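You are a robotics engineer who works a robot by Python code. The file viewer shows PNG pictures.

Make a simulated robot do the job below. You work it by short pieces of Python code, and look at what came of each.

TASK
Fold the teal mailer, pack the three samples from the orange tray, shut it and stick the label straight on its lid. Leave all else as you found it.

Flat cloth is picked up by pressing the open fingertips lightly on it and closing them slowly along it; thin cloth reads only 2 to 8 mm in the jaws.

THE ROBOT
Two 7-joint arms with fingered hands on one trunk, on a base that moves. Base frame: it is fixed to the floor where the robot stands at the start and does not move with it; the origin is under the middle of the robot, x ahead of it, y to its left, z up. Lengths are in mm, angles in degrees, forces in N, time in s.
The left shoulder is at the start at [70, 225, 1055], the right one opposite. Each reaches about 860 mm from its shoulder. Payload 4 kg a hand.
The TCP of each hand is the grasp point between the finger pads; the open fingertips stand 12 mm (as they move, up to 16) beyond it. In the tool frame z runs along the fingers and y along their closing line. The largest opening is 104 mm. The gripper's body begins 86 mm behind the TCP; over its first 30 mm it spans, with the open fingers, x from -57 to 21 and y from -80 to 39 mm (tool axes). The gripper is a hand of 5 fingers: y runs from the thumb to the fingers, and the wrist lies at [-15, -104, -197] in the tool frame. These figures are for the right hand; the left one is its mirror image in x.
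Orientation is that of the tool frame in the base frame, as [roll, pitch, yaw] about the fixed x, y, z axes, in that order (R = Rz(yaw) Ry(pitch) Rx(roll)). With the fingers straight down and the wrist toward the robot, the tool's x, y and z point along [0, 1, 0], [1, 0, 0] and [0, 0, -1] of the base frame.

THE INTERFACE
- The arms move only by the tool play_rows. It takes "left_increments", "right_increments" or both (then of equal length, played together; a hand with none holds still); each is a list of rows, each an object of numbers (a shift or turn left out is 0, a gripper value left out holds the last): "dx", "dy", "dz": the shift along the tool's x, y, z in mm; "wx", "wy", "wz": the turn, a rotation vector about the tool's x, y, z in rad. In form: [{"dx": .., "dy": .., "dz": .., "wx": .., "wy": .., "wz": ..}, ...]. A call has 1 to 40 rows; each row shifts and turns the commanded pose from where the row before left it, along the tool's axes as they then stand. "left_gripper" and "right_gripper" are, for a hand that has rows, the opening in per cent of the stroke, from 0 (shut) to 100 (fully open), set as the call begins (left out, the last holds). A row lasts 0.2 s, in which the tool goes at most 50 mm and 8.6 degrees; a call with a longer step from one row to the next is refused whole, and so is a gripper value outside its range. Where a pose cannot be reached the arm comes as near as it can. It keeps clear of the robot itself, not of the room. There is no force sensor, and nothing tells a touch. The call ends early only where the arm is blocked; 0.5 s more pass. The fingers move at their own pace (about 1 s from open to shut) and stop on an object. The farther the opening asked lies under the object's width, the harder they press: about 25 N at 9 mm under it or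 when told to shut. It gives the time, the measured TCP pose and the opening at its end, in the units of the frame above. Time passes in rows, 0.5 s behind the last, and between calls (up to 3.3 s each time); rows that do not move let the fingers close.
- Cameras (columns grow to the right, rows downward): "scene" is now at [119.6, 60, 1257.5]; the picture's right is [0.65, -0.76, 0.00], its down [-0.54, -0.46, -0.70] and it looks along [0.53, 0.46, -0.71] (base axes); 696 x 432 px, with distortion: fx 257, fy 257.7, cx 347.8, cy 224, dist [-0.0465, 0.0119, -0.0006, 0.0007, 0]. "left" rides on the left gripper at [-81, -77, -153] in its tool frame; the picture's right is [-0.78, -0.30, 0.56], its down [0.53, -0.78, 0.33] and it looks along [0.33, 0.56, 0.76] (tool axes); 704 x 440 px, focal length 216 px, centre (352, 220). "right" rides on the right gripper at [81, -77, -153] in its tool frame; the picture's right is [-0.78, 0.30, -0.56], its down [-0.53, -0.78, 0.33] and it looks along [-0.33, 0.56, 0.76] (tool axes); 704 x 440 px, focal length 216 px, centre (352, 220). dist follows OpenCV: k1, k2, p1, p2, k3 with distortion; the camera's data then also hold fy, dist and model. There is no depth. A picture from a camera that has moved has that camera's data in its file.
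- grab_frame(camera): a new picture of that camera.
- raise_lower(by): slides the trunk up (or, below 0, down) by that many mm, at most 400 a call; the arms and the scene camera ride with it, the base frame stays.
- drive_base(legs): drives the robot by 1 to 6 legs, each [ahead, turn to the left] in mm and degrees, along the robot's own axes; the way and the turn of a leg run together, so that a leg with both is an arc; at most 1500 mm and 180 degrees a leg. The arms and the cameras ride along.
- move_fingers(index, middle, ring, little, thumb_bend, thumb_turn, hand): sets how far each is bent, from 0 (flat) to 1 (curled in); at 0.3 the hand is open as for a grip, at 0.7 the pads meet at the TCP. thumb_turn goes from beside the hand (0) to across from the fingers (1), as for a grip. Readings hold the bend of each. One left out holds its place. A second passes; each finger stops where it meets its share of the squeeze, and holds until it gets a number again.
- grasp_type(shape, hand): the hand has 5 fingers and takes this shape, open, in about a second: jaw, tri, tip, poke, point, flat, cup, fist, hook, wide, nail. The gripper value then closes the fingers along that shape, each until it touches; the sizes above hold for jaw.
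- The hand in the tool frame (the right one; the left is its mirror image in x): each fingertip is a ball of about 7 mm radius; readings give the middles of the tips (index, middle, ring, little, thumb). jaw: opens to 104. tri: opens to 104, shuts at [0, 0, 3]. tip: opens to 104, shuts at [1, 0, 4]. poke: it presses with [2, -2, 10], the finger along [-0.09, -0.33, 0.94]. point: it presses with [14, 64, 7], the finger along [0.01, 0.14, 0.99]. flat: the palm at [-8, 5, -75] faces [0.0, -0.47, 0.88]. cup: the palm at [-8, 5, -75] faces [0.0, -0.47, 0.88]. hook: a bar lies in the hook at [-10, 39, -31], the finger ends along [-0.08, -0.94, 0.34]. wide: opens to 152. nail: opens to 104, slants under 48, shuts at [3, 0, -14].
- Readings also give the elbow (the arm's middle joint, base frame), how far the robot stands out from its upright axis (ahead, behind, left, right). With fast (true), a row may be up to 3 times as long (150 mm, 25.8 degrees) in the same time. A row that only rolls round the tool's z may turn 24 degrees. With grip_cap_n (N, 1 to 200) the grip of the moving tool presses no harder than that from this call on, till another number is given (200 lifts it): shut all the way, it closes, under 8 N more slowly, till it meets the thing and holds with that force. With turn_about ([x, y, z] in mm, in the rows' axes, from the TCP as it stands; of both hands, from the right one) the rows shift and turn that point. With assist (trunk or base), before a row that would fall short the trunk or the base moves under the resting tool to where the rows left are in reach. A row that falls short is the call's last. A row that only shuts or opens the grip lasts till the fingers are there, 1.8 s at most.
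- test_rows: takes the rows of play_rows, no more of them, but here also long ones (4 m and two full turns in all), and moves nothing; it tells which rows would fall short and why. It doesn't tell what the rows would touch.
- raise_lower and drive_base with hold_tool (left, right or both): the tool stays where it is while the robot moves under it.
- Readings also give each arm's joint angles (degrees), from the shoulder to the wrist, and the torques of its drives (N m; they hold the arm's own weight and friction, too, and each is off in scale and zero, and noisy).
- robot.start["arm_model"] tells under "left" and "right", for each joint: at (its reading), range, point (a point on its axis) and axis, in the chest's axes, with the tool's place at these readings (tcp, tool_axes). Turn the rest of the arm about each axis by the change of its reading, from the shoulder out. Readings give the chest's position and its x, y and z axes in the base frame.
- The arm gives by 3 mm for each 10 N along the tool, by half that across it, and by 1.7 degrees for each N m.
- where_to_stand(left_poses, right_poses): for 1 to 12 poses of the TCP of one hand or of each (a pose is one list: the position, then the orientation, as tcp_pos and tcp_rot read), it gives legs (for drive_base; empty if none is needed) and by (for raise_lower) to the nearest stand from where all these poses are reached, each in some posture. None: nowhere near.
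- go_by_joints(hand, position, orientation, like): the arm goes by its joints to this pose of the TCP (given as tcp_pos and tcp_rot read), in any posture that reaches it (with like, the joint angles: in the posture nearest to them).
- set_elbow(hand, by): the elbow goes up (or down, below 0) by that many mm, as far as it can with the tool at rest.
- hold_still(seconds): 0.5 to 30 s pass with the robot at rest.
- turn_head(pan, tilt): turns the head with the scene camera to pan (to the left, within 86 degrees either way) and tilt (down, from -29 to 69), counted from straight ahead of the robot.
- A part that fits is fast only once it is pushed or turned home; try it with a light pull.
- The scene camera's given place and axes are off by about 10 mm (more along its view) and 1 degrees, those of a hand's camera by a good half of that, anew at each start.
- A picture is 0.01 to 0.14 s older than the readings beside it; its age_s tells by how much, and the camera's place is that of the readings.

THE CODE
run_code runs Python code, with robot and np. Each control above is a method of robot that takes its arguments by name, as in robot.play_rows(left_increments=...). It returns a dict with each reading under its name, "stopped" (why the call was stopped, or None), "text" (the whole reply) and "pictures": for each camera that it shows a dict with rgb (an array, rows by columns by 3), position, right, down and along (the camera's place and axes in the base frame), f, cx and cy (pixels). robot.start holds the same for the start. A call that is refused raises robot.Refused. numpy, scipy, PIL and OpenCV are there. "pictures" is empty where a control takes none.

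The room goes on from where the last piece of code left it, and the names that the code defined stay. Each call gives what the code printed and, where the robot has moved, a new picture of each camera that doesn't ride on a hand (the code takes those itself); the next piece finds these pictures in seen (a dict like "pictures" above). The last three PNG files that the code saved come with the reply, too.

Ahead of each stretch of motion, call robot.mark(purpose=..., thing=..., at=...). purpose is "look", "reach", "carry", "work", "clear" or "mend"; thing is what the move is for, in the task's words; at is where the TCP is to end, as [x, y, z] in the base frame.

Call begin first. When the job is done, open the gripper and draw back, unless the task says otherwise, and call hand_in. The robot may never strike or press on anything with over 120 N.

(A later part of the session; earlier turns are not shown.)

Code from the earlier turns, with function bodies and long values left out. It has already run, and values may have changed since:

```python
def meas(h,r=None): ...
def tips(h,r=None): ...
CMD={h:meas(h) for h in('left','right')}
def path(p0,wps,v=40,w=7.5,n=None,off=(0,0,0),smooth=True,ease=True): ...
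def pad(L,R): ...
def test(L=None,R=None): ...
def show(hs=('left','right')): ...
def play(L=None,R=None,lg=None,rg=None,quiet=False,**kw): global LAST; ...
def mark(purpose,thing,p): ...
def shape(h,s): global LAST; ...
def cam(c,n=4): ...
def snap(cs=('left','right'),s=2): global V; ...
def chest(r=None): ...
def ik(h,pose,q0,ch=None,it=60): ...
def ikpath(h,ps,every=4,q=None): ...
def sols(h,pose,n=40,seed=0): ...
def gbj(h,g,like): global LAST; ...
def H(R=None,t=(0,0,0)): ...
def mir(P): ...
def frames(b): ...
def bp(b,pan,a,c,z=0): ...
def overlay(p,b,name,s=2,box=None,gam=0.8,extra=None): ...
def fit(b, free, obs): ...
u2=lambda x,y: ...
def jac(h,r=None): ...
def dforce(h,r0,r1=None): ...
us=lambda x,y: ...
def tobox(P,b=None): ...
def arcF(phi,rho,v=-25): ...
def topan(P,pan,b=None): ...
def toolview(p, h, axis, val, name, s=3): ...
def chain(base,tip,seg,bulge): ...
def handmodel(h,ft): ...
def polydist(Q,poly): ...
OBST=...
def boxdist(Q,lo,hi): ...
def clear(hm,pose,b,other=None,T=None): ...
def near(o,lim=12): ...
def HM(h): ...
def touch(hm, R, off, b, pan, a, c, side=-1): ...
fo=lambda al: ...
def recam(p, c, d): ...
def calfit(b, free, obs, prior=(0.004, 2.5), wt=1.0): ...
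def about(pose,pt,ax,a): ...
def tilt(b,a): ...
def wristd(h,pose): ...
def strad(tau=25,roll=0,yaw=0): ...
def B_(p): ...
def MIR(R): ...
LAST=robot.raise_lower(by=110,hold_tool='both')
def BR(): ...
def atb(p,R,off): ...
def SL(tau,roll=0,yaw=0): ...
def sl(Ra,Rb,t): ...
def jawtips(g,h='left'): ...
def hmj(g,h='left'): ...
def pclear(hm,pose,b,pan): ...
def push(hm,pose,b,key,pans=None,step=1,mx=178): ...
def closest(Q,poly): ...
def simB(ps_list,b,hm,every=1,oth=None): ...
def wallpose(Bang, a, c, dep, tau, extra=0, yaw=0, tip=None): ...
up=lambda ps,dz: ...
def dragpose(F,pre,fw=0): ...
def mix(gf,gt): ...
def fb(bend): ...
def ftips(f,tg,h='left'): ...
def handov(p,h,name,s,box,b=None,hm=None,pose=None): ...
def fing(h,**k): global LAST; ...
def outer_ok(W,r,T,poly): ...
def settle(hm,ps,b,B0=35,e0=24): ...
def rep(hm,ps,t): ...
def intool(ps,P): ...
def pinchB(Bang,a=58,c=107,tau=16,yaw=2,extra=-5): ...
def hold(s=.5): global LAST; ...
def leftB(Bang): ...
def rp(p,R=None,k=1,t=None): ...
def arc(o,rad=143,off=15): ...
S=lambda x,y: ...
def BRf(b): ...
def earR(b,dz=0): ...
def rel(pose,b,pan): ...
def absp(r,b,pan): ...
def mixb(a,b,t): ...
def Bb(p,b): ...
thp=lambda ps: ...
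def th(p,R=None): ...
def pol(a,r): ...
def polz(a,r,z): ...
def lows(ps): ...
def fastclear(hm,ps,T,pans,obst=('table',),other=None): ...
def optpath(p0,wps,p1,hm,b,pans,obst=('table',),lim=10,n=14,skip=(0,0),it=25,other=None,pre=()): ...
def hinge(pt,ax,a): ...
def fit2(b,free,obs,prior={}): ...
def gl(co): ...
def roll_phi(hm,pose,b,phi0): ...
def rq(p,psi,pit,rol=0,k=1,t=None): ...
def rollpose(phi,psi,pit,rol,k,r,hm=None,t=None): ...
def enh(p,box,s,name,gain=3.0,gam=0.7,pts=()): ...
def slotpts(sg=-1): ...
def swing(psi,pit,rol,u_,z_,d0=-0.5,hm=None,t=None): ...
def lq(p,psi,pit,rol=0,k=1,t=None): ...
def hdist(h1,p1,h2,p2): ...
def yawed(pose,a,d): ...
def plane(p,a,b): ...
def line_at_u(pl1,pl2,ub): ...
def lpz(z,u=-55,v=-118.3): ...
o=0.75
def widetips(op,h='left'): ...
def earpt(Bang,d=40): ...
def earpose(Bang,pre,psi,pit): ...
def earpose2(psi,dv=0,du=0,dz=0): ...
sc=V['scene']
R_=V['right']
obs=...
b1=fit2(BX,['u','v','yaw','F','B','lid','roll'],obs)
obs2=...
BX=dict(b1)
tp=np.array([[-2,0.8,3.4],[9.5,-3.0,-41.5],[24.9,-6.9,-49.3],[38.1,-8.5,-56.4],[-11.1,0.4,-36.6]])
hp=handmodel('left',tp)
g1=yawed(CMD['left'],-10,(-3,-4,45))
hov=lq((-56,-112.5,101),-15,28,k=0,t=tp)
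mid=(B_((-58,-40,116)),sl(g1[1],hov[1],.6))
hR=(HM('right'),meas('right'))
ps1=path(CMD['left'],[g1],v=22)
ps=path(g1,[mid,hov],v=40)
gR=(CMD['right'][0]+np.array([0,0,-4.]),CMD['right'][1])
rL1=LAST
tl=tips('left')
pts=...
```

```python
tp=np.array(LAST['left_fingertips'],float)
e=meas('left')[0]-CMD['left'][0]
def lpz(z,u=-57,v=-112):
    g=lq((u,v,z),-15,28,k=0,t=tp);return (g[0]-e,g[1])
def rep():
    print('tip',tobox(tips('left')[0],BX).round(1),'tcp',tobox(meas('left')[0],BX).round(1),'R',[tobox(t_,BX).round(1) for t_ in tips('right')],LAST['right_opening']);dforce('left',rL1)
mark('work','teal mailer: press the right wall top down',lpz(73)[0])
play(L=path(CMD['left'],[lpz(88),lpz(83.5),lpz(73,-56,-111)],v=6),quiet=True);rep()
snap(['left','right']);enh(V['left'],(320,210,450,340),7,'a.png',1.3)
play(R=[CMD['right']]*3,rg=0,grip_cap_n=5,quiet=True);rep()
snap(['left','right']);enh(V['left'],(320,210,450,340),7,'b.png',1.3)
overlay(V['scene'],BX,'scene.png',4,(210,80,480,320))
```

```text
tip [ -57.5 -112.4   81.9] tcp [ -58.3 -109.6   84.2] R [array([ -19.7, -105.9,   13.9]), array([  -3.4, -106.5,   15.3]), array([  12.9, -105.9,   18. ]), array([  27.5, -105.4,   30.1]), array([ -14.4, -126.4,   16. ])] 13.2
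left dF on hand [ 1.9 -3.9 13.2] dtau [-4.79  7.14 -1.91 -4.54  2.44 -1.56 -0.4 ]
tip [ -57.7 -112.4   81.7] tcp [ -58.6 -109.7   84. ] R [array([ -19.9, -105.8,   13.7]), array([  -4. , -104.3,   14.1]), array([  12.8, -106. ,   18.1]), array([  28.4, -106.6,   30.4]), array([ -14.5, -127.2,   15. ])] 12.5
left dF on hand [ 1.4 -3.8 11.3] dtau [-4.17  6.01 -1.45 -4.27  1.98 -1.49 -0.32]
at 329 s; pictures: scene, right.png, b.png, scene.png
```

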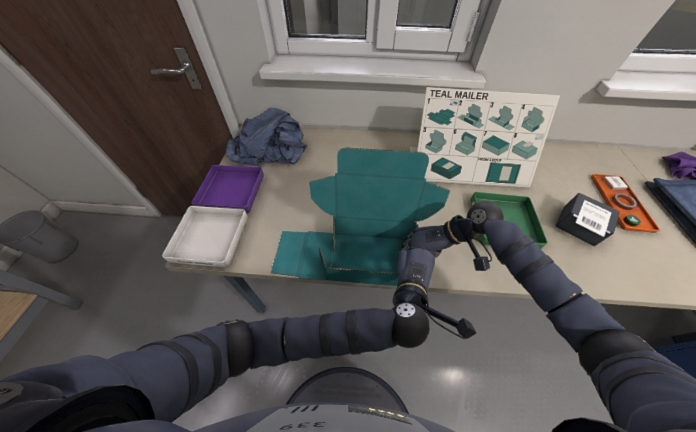

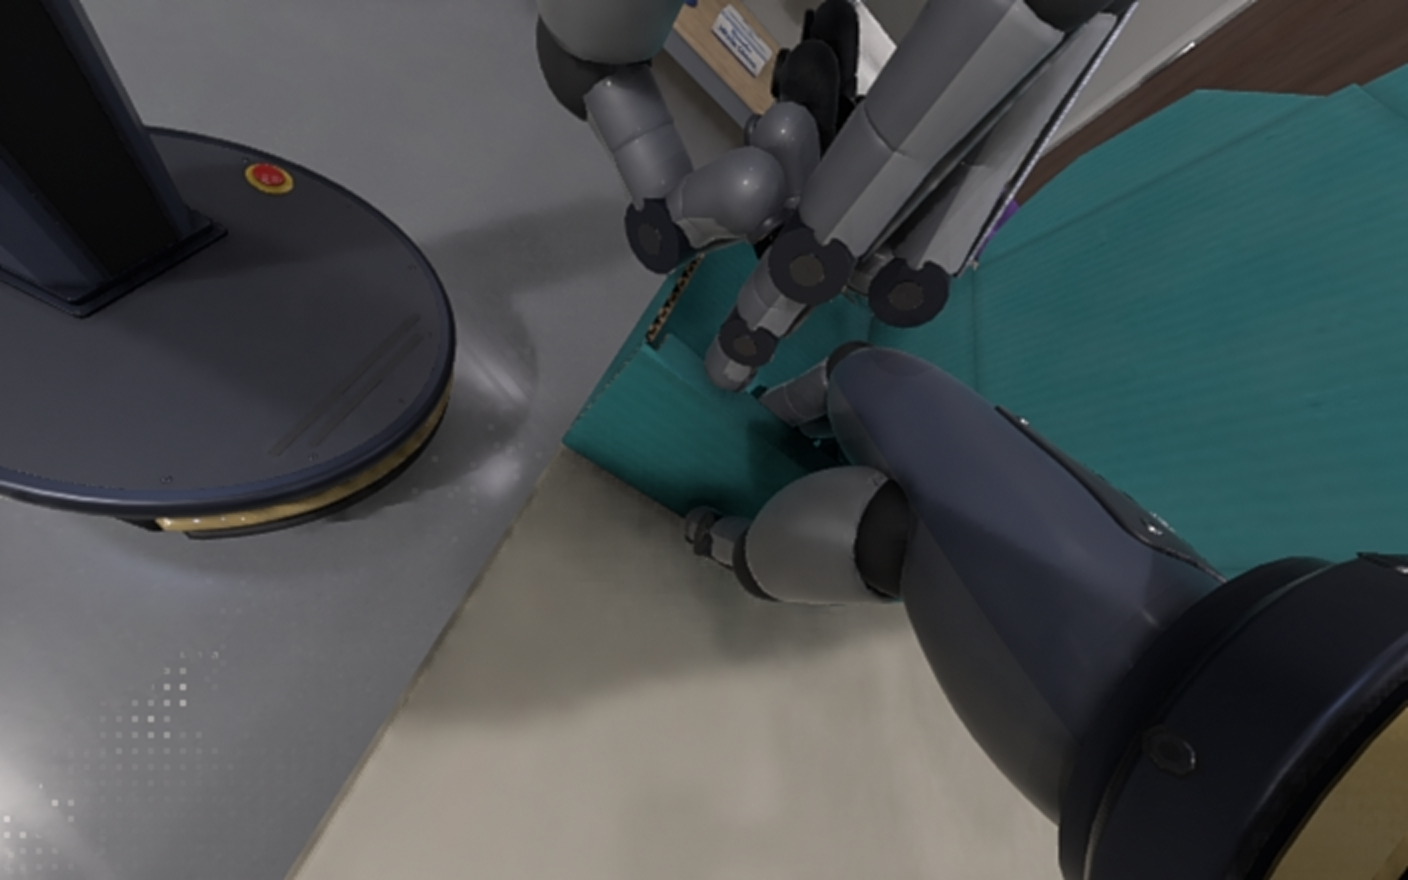

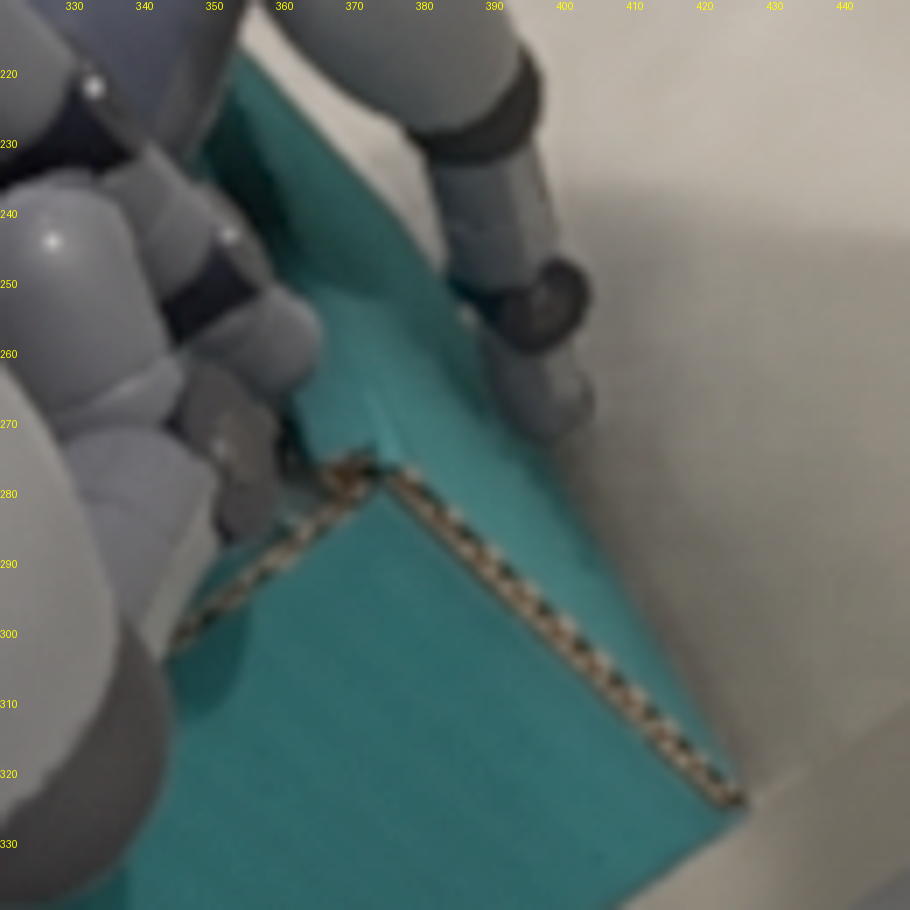

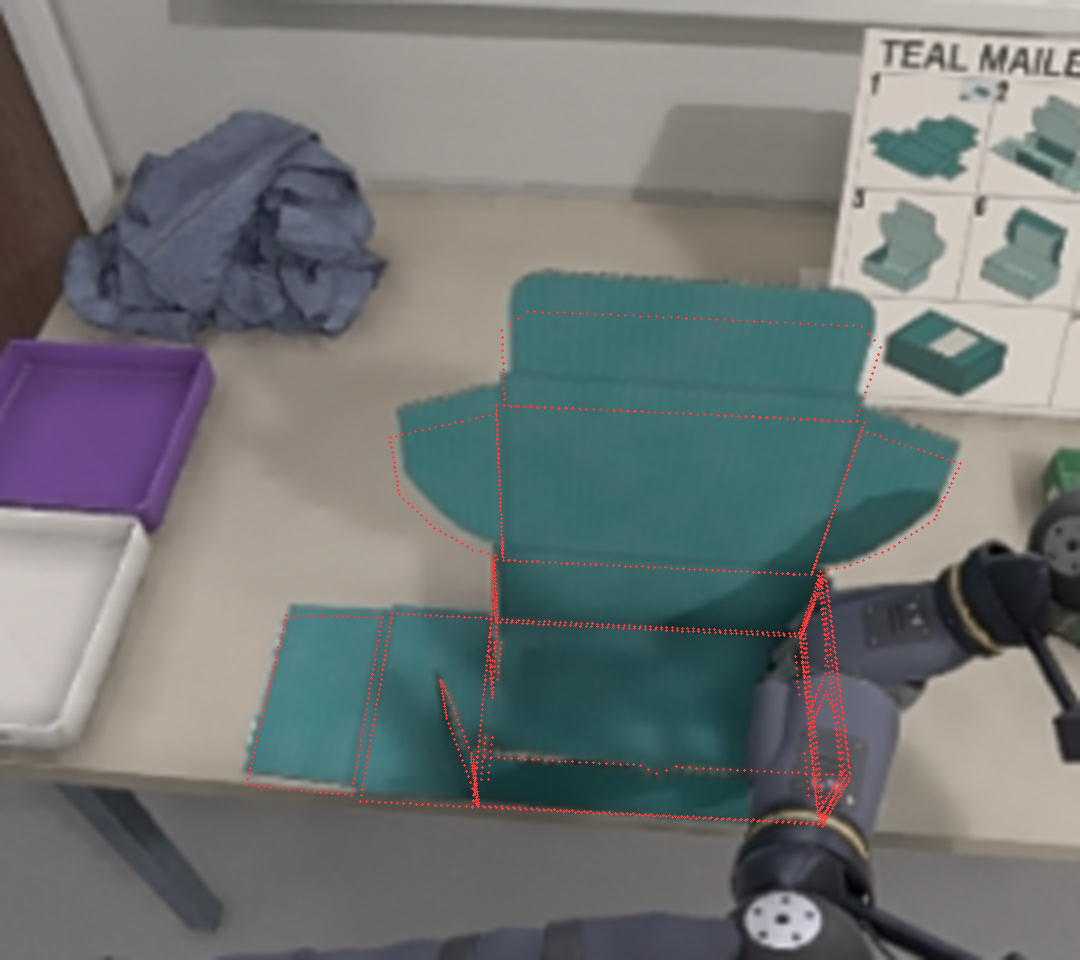

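```python
play(L=path(CMD['left'],[lpz(58,-54,-108.7)],v=4),quiet=True);rep()
snap(['left','right']);enh(V['left'],(320,210,450,340),7,'b.png',1.3)
overlay(V['scene'],dict(BX,B=83.5),'scene.png',4,(210,80,480,320))
```

```text
tip [ -55.4 -112.    78.6] tcp [ -59.1 -108.6   81. ] R [array([ -19.4, -105.6,   14.8]), array([  -2.9, -104.8,   14.1]), array([  13.1, -106.1,   18.6]), array([  28.7, -106.7,   31. ]), array([ -13.6, -127.6,   15.7])] 12.4
left dF on hand [ 1.6 -8.1 29.6] dtau [-10.56  15.9   -2.62 -10.52   5.17  -3.38  -0.69]
at 331 s; pictures: scene, right.png, b.png, scene.png
```

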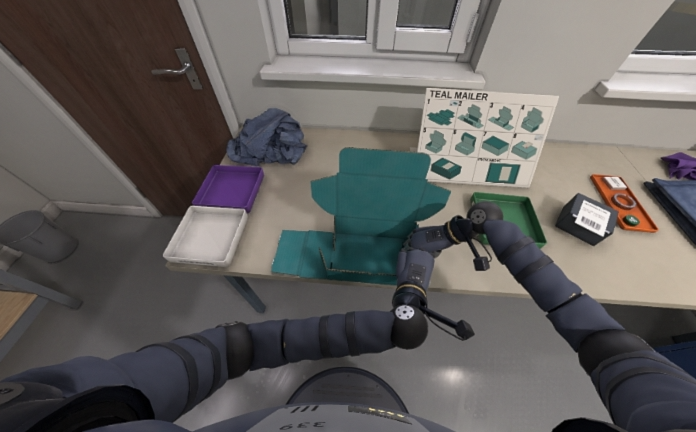

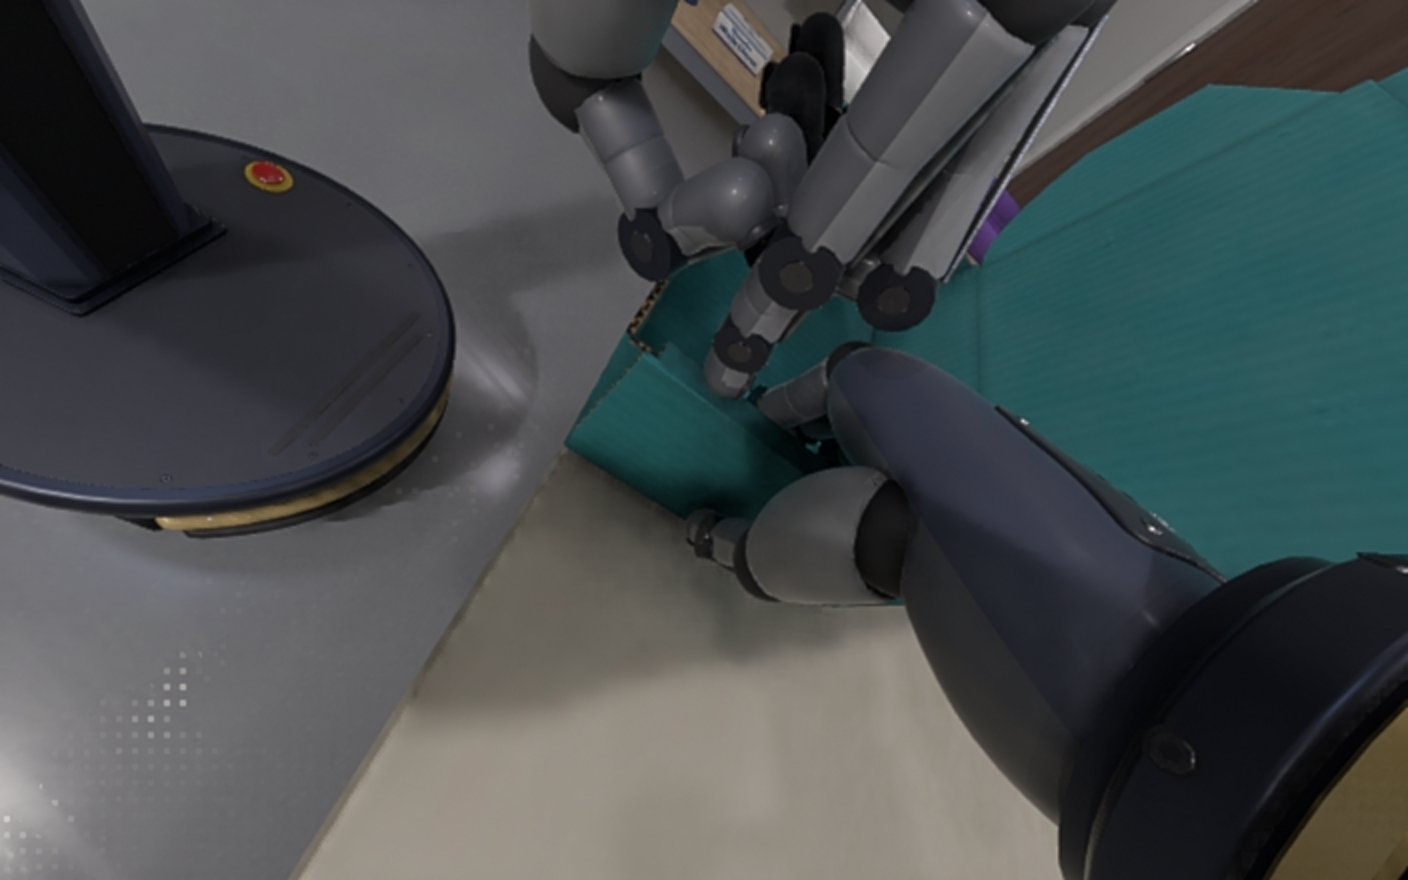

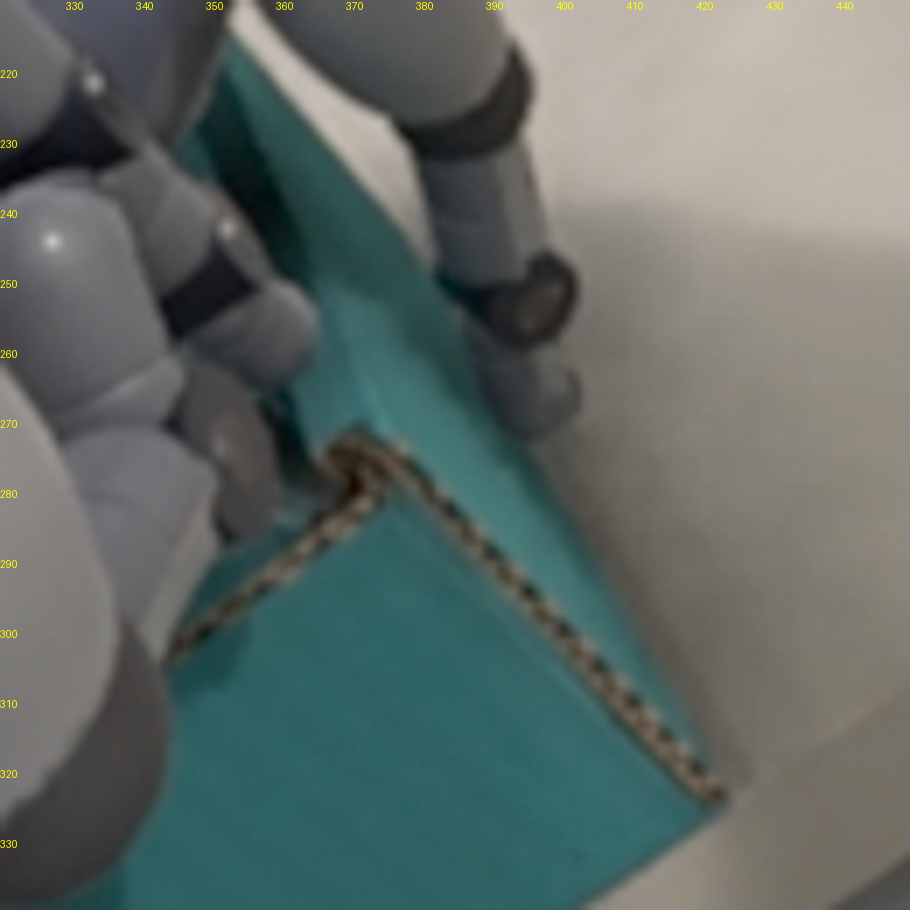

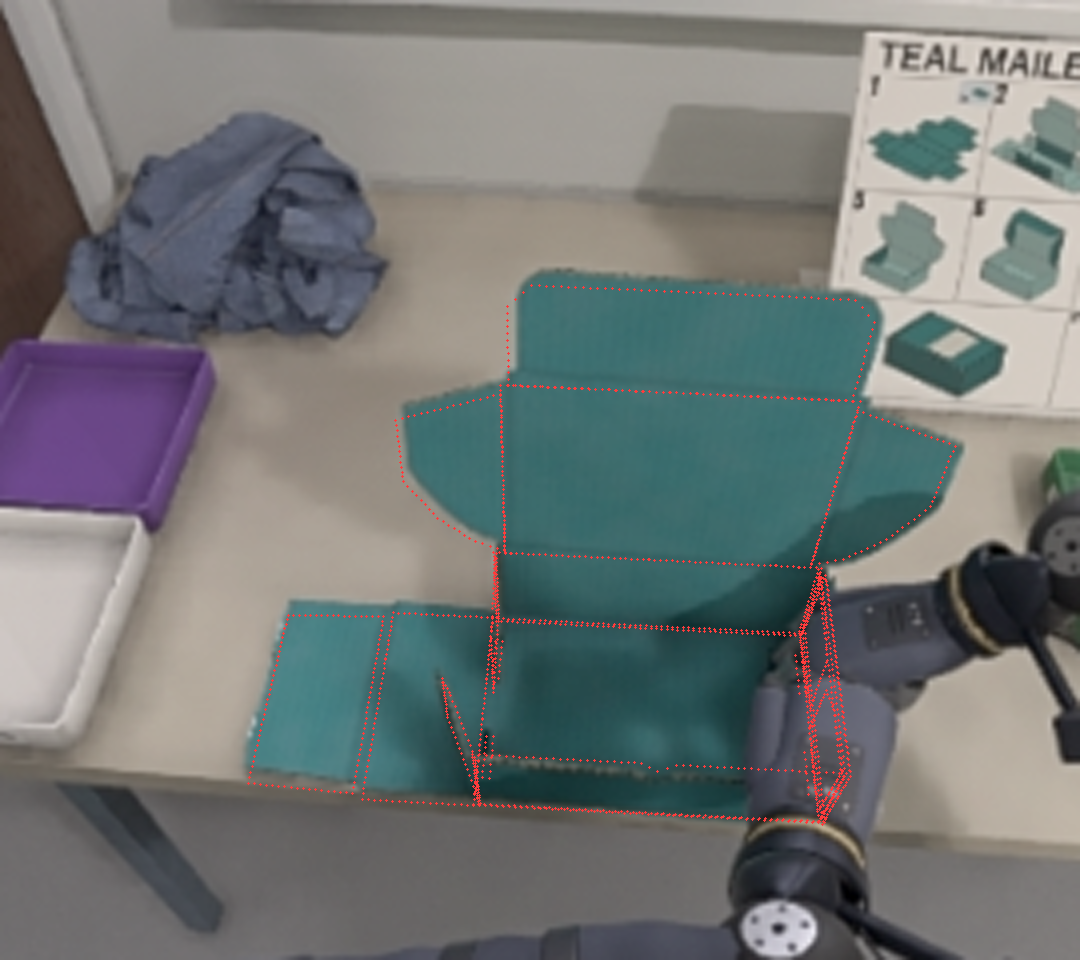

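```python
play(L=path(CMD['left'],[lpz(51,-53.2,-108)],n=2),quiet=True);rep()
snap(['left','right']);enh(V['left'],(320,210,450,340),7,'a.png',1.3)
mark('clear','teal mailer: ease off the right wall top',lpz(88)[0])
play(L=path(CMD['left'],[lpz(79,-56.5,-111.5),lpz(88)],v=10),quiet=True);rep()
snap(['left','right']);enh(V['left'],(320,210,450,340),7,'b.png',1.3)
overlay(V['scene'],dict(BX,B=83.5),'scene.png',4,(210,80,480,320))
```

```text
tip [ -57.7 -112.9   80.1] tcp [ -59.5 -110.    81.7] R [array([ -19.4, -105.8,   14.5]), array([  -2.9, -105. ,   13.8]), array([  13.2, -106.3,   18.5]), array([  28.7, -106.9,   30.9]), array([ -12.9, -128.8,   15.5])] 12.4
left dF on hand [  4.4 -11.4  37.5] dtau [-14.82  20.91  -3.42 -12.87   6.78  -4.26  -0.95]
tip [ -55.6 -112.7   89.3] tcp [ -57.4 -109.8   91.1] R [array([ -17.1, -107.2,   15.3]), array([  -0.6, -106.4,   14.5]), array([  16.6, -108.5,   18.8]), array([  31.1, -108.3,   31.3]), array([ -11.8, -129.1,   16.7])] 12.4
left dF on hand [ 1.2 -0.2 -0.7] dtau [-0.55 -1.02 -0.41 -0.3  -0.12 -0.07  0.  ]
at 333 s; pictures: scene, right.png, b.png, scene.png
```

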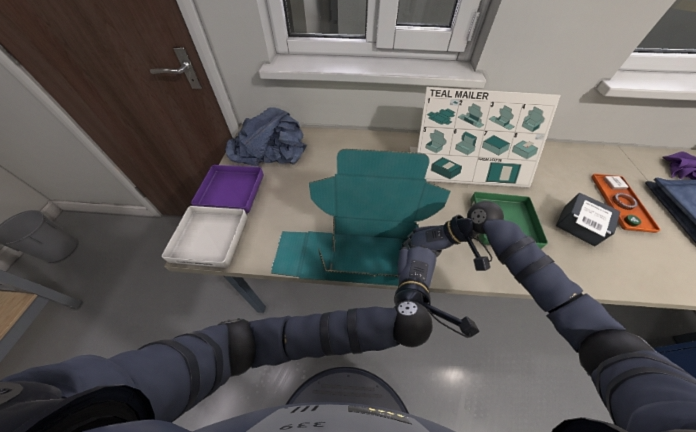

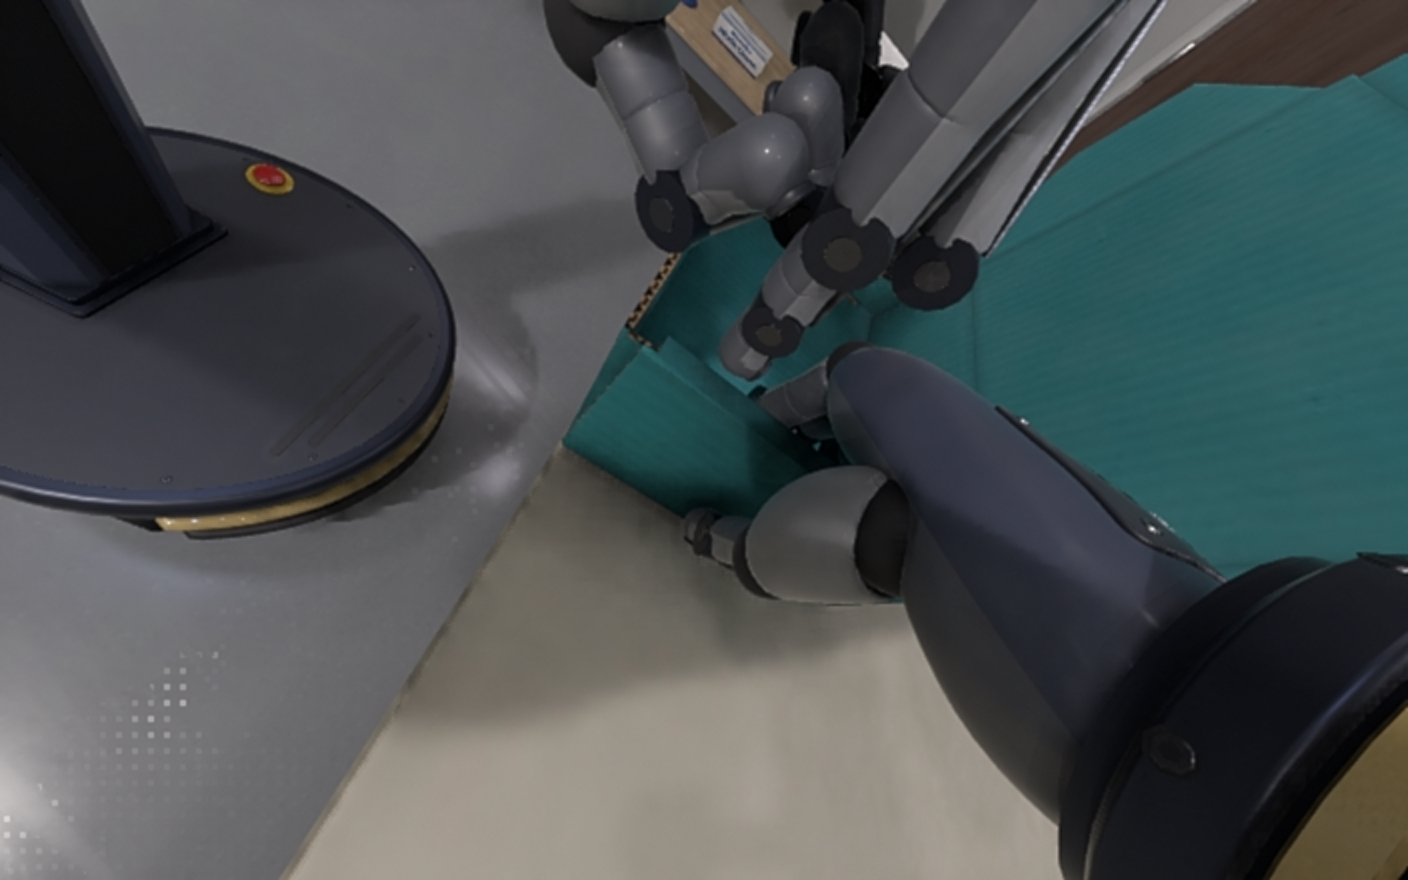

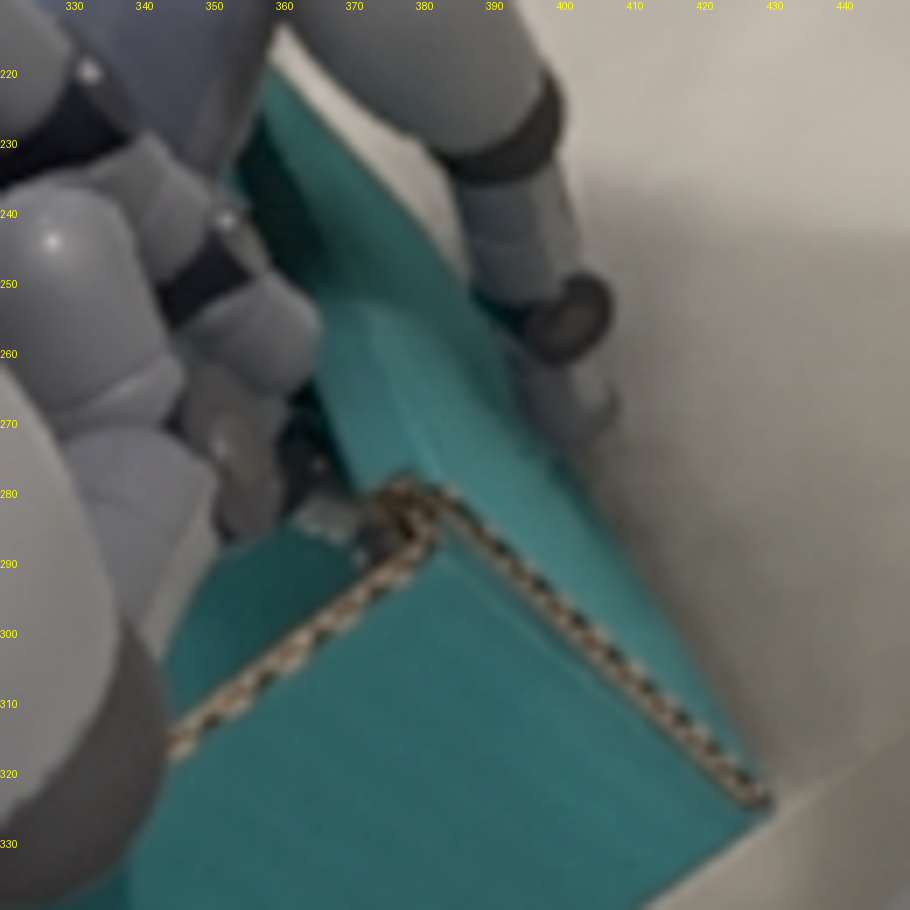

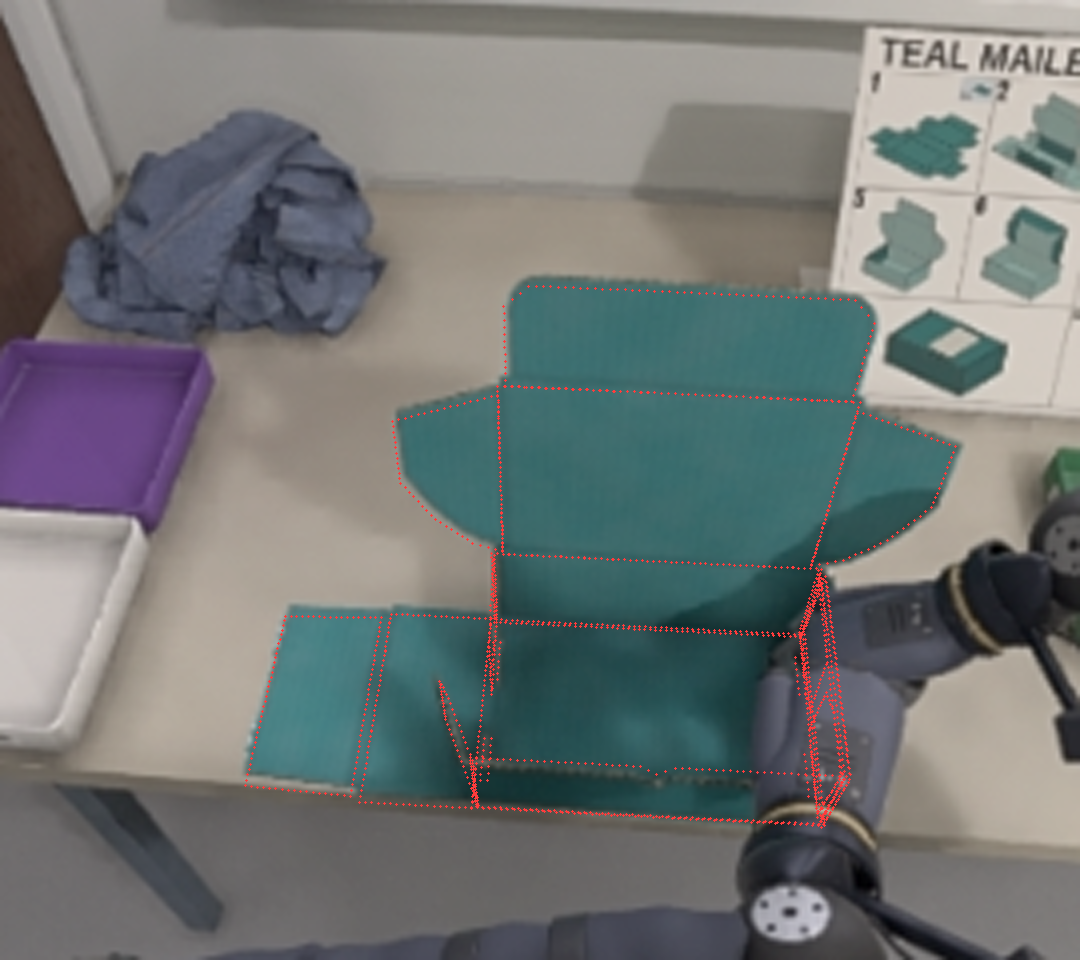

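```python
mark('clear','teal mailer: let go of the right wall',meas('right')[0])
g=(B_((-12,-119,19)),CMD['right'][1])
play(R=path(CMD['right'],[g],n=2),rg=32,grip_cap_n=200,quiet=True);rep()
snap(['left','right']);enh(V['left'],(320,210,450,340),7,'b.png',1.3)
overlay(V['scene'],dict(BX,B=83.5),'scene.png',4,(210,80,480,320))
```

```text
tip [ -55.5 -113.1   88.8] tcp [ -57.3 -110.2   90.6] R [array([-17.5, -94.8,  15.7]), array([  0.2, -95.2,  16. ]), array([ 17.2, -95.4,  20.1]), array([ 32.1, -91.8,  32.3]), array([ -10.7, -142.7,   17. ])] 34.6
left dF on hand [ 0.6 -0.8 -0.5] dtau [ 0.   -0.08 -0.26 -0.09 -0.1  -0.15  0.  ]
at 335 s; pictures: scene, right.png, b.png, scene.png
```

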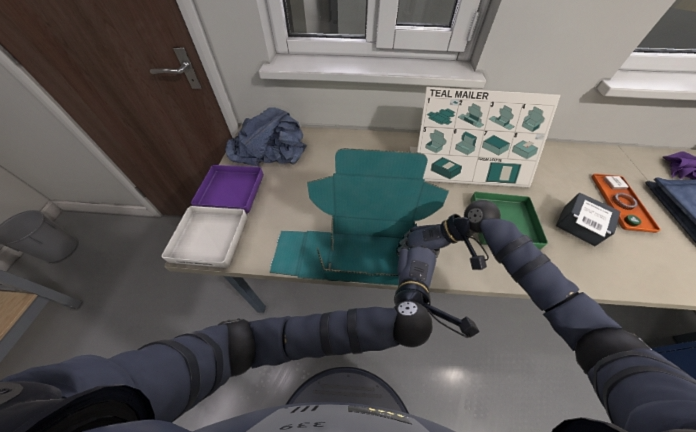

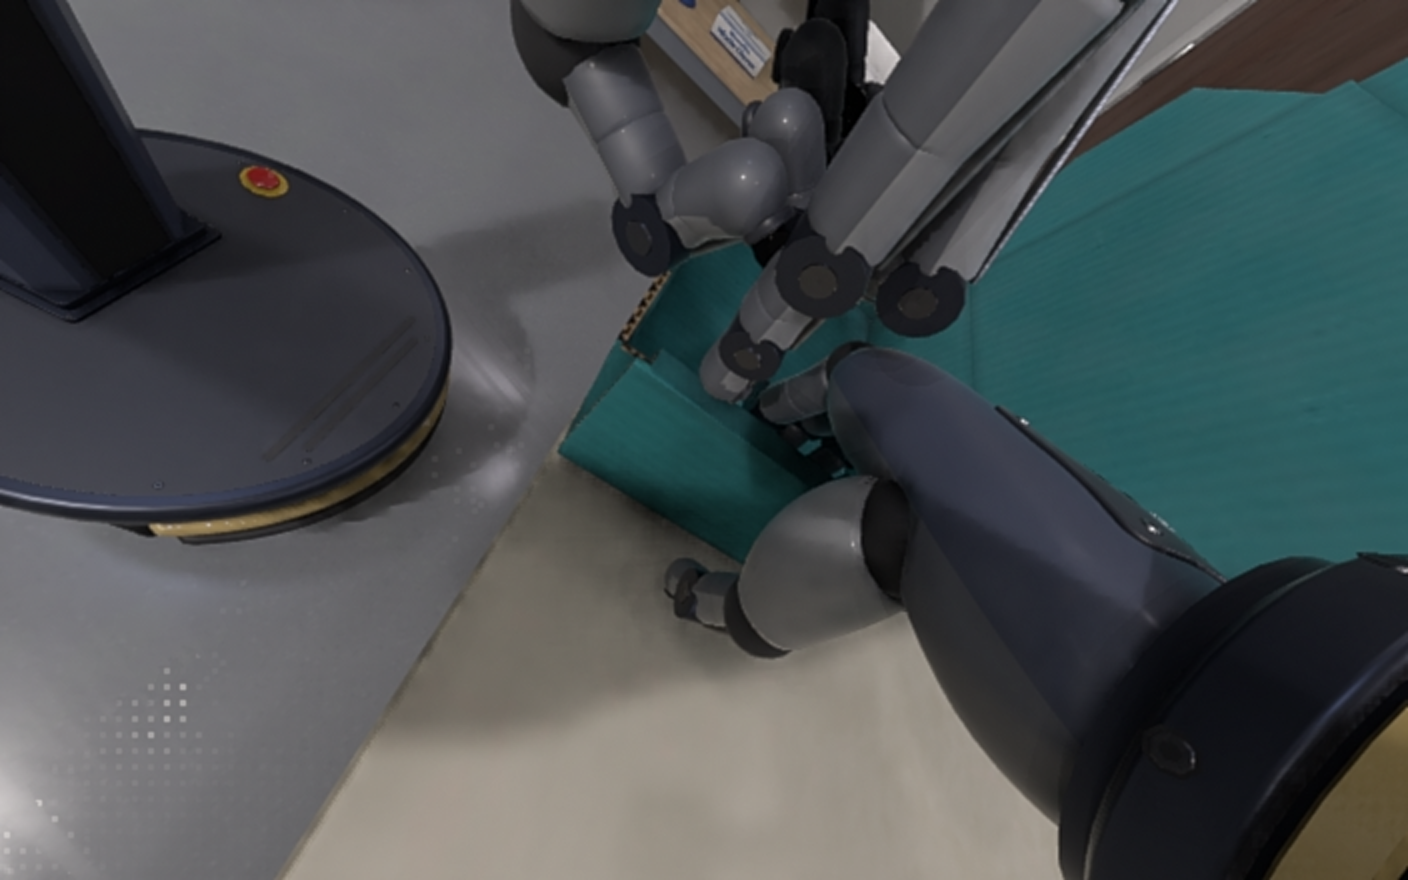

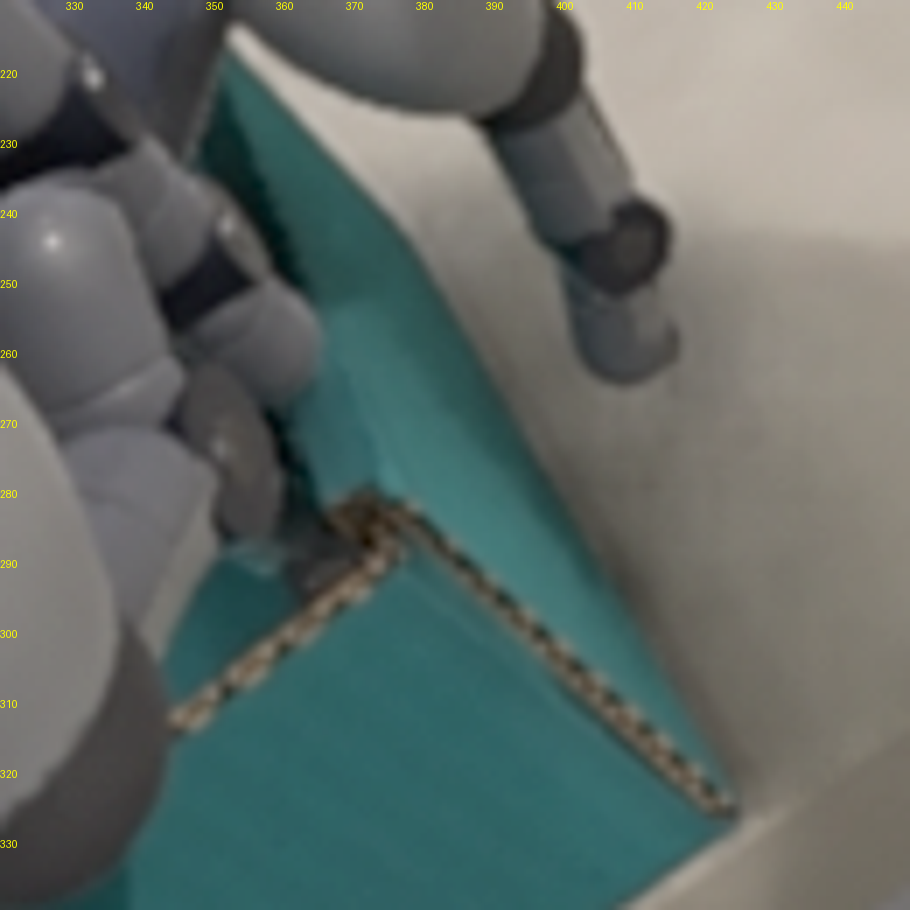

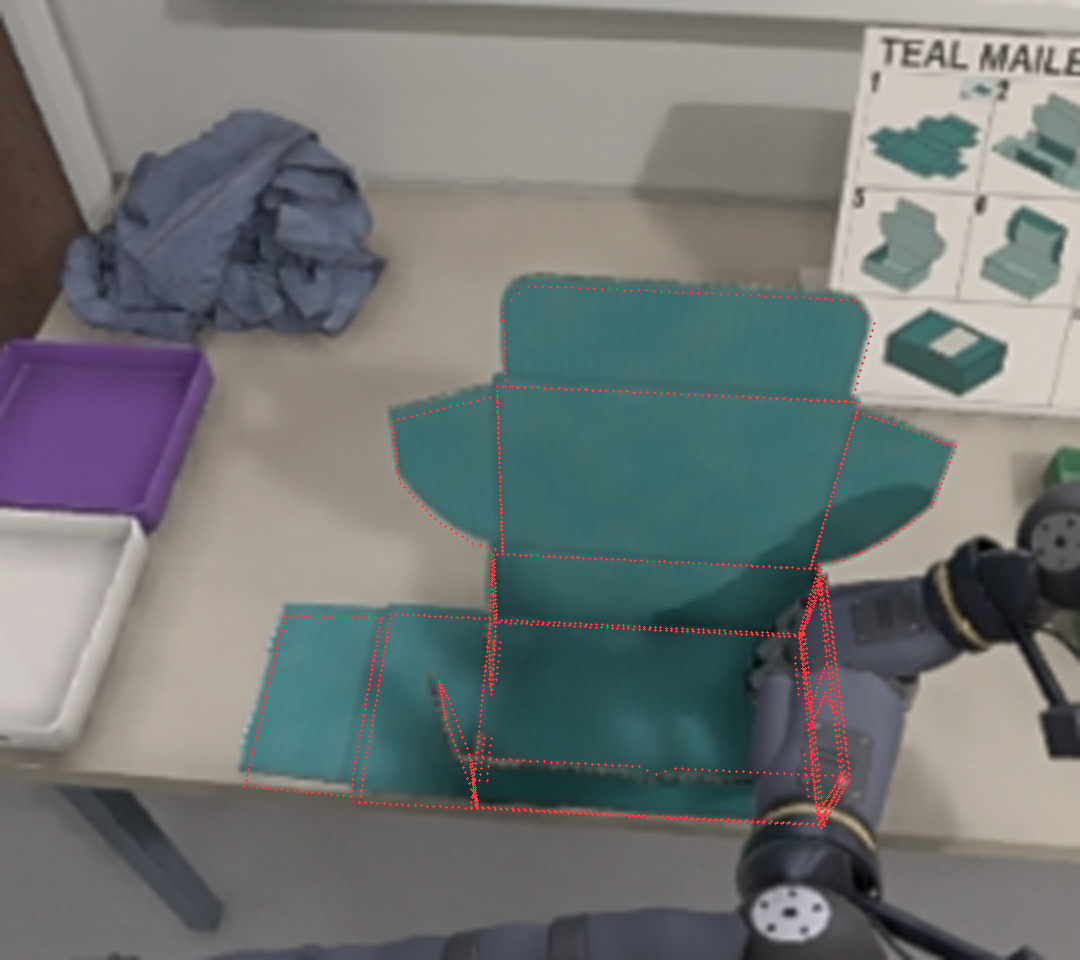

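```python
import linecache
keys=sorted([k for k in linecache.cache if k.startswith('code')],key=lambda k:int(k[4:]))
print(keys[:3],keys[-3:],len(keys))
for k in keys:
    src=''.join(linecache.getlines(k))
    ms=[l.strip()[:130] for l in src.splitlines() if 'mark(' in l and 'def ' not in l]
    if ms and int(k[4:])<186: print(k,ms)
```

```text
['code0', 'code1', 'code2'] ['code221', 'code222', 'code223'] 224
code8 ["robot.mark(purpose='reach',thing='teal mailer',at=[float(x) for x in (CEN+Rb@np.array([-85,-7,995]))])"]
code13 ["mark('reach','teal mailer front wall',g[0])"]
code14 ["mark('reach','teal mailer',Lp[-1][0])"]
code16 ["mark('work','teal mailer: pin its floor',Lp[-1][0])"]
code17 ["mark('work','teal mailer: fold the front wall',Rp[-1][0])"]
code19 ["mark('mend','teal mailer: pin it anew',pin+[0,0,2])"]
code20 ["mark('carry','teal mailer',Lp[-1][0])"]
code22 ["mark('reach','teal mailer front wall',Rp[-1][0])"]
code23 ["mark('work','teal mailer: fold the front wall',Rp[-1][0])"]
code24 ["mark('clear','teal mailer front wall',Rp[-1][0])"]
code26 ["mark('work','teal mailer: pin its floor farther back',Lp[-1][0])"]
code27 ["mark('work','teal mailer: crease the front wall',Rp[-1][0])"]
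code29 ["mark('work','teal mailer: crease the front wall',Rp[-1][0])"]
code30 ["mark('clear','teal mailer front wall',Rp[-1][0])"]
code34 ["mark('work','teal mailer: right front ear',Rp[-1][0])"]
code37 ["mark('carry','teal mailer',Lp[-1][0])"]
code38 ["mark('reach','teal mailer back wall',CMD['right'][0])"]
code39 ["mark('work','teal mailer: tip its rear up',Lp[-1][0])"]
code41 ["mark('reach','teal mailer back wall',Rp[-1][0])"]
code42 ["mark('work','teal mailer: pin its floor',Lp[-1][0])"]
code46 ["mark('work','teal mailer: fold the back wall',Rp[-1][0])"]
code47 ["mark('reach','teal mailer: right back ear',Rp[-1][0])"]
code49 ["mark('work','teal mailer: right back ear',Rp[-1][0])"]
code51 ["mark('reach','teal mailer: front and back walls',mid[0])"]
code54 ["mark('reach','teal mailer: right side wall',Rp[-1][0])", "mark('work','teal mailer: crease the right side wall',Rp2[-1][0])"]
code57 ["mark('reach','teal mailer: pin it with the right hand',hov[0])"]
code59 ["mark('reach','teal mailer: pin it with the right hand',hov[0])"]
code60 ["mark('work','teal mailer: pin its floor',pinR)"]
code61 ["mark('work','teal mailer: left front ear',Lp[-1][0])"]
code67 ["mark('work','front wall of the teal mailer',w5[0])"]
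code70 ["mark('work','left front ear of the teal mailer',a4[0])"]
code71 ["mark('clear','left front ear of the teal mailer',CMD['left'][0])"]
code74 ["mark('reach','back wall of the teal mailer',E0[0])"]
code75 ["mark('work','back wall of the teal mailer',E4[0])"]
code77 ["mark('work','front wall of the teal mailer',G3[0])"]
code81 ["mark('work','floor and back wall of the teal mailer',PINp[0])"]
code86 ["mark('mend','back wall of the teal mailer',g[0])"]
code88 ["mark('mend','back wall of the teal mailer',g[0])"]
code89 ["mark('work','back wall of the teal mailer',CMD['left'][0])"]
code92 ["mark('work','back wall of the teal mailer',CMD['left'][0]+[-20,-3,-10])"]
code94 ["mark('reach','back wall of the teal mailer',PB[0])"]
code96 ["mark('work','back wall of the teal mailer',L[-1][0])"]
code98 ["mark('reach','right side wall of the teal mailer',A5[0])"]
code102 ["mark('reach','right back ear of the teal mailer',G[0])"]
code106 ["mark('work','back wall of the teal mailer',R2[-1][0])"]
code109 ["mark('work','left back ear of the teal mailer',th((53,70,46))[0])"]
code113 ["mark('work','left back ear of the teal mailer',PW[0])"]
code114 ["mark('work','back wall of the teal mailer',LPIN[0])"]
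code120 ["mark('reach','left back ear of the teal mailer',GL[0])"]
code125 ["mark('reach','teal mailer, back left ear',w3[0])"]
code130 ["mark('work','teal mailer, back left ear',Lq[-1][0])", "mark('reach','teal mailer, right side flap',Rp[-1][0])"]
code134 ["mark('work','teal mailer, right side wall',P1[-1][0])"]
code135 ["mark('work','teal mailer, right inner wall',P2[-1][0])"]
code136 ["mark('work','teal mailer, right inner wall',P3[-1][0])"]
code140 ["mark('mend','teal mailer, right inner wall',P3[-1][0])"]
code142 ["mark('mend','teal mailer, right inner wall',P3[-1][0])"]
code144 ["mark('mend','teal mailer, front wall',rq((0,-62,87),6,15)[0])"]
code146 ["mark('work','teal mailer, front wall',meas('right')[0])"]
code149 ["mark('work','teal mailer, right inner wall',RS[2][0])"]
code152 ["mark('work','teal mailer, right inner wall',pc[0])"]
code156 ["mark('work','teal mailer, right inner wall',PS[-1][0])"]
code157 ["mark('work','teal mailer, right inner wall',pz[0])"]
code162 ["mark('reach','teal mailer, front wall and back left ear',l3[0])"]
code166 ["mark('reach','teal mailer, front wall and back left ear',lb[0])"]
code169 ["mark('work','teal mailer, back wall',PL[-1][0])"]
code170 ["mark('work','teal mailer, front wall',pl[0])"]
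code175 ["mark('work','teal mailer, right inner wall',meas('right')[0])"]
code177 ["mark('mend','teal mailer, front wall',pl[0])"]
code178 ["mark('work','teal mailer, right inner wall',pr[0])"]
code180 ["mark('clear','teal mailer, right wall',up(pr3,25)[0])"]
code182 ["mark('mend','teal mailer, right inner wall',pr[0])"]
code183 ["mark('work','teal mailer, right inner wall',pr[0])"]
at 335 s; pictures: none, as the robot has not moved
```

```python
sc=V['scene']
obs=[(sc,'iL',70,278,0,S(287+3,604)),(sc,'iL',-70,278,0,S(241+3,772)),(sc,'oL',77,197,0,S(391+3,604)),(sc,'oL',-77,197,0,S(356+3,792)),
(sc,'lid',302,109,0,S(493+3,374)),(sc,'dL',271,176,0,S(389+3,410)),(sc,'dR',271,-176,0,S(956+3,441)),(sc,'F',-152,117,-1.5,S(460+3,762)),(sc,'eFL',-134,188,-1.5,S(431+3,677)),
(V['right'],'oR',-77,-120,-3,u2(558,453)),(V['right'],'F',-152,-117,-1.5,u2(622,342))]
BX.update(sR=88,iR=92,oR=90)
BX=fit2(BX,['u','v','yaw','F','B','eFL'],obs,{'B':(83,1.5)})
overlay(sc,BX,'scene.png',4,(210,80,480,320))
tj=jawtips(62,'right');hj=handmodel('right',tj)
def pinpose(z,du=0,v=-57,u=0): return rq((u+du,v,z),90,-5,0,k=1,t=tj)
g=pinpose(7);print([tobox(g[0]+g[1]@t_,BX).round(1) for t_ in tj],near(clear(hj,g,BX),20))
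print(OBST)
```

```text
{'u': -35.2, 'v': -117.1, 'yaw': 0.1, 'F': 84.5, 'B': 82.8, 'eFL': 66.7} res [1.  0.8 0.8 1.5 0.3 0.4 1.6 0.7 0.9 0.6 1. ]
[array([-17. , -57.3,   7.6]), array([  0., -57.,   7.]), array([ 16.6, -56. ,  10.9]), array([ 31.6, -55.6,  27.3]), array([ -11. , -136.4,   15. ])] {'base': (-0.0, 'middleT'), 'eFR': (8.9, 'thumb1'), 'eBR': (17.4, 'thumbT'), 'oR': (-0.2, 'thumb1'), 'sR': (-0.2, 'thumb1'), 'iR': (5.1, 'thumb1'), 'table': (2.5, 'middleT')}
{'table': ([-116.5, -3000, -30], [600, 470, -3.5]), 'white': ([-105, 283, -4], [85, 470, 45]), 'purple': ([88, 283, -4], [275, 470, 40]), 'green': ([35, -650, -4], [235, -450, 42]), 'card': ([288, -690, -4], [480, -258, 340]), 'cloth': ([330, 155, -4], [600, 470, 90])}
at 335 s; pictures: scene.png
```

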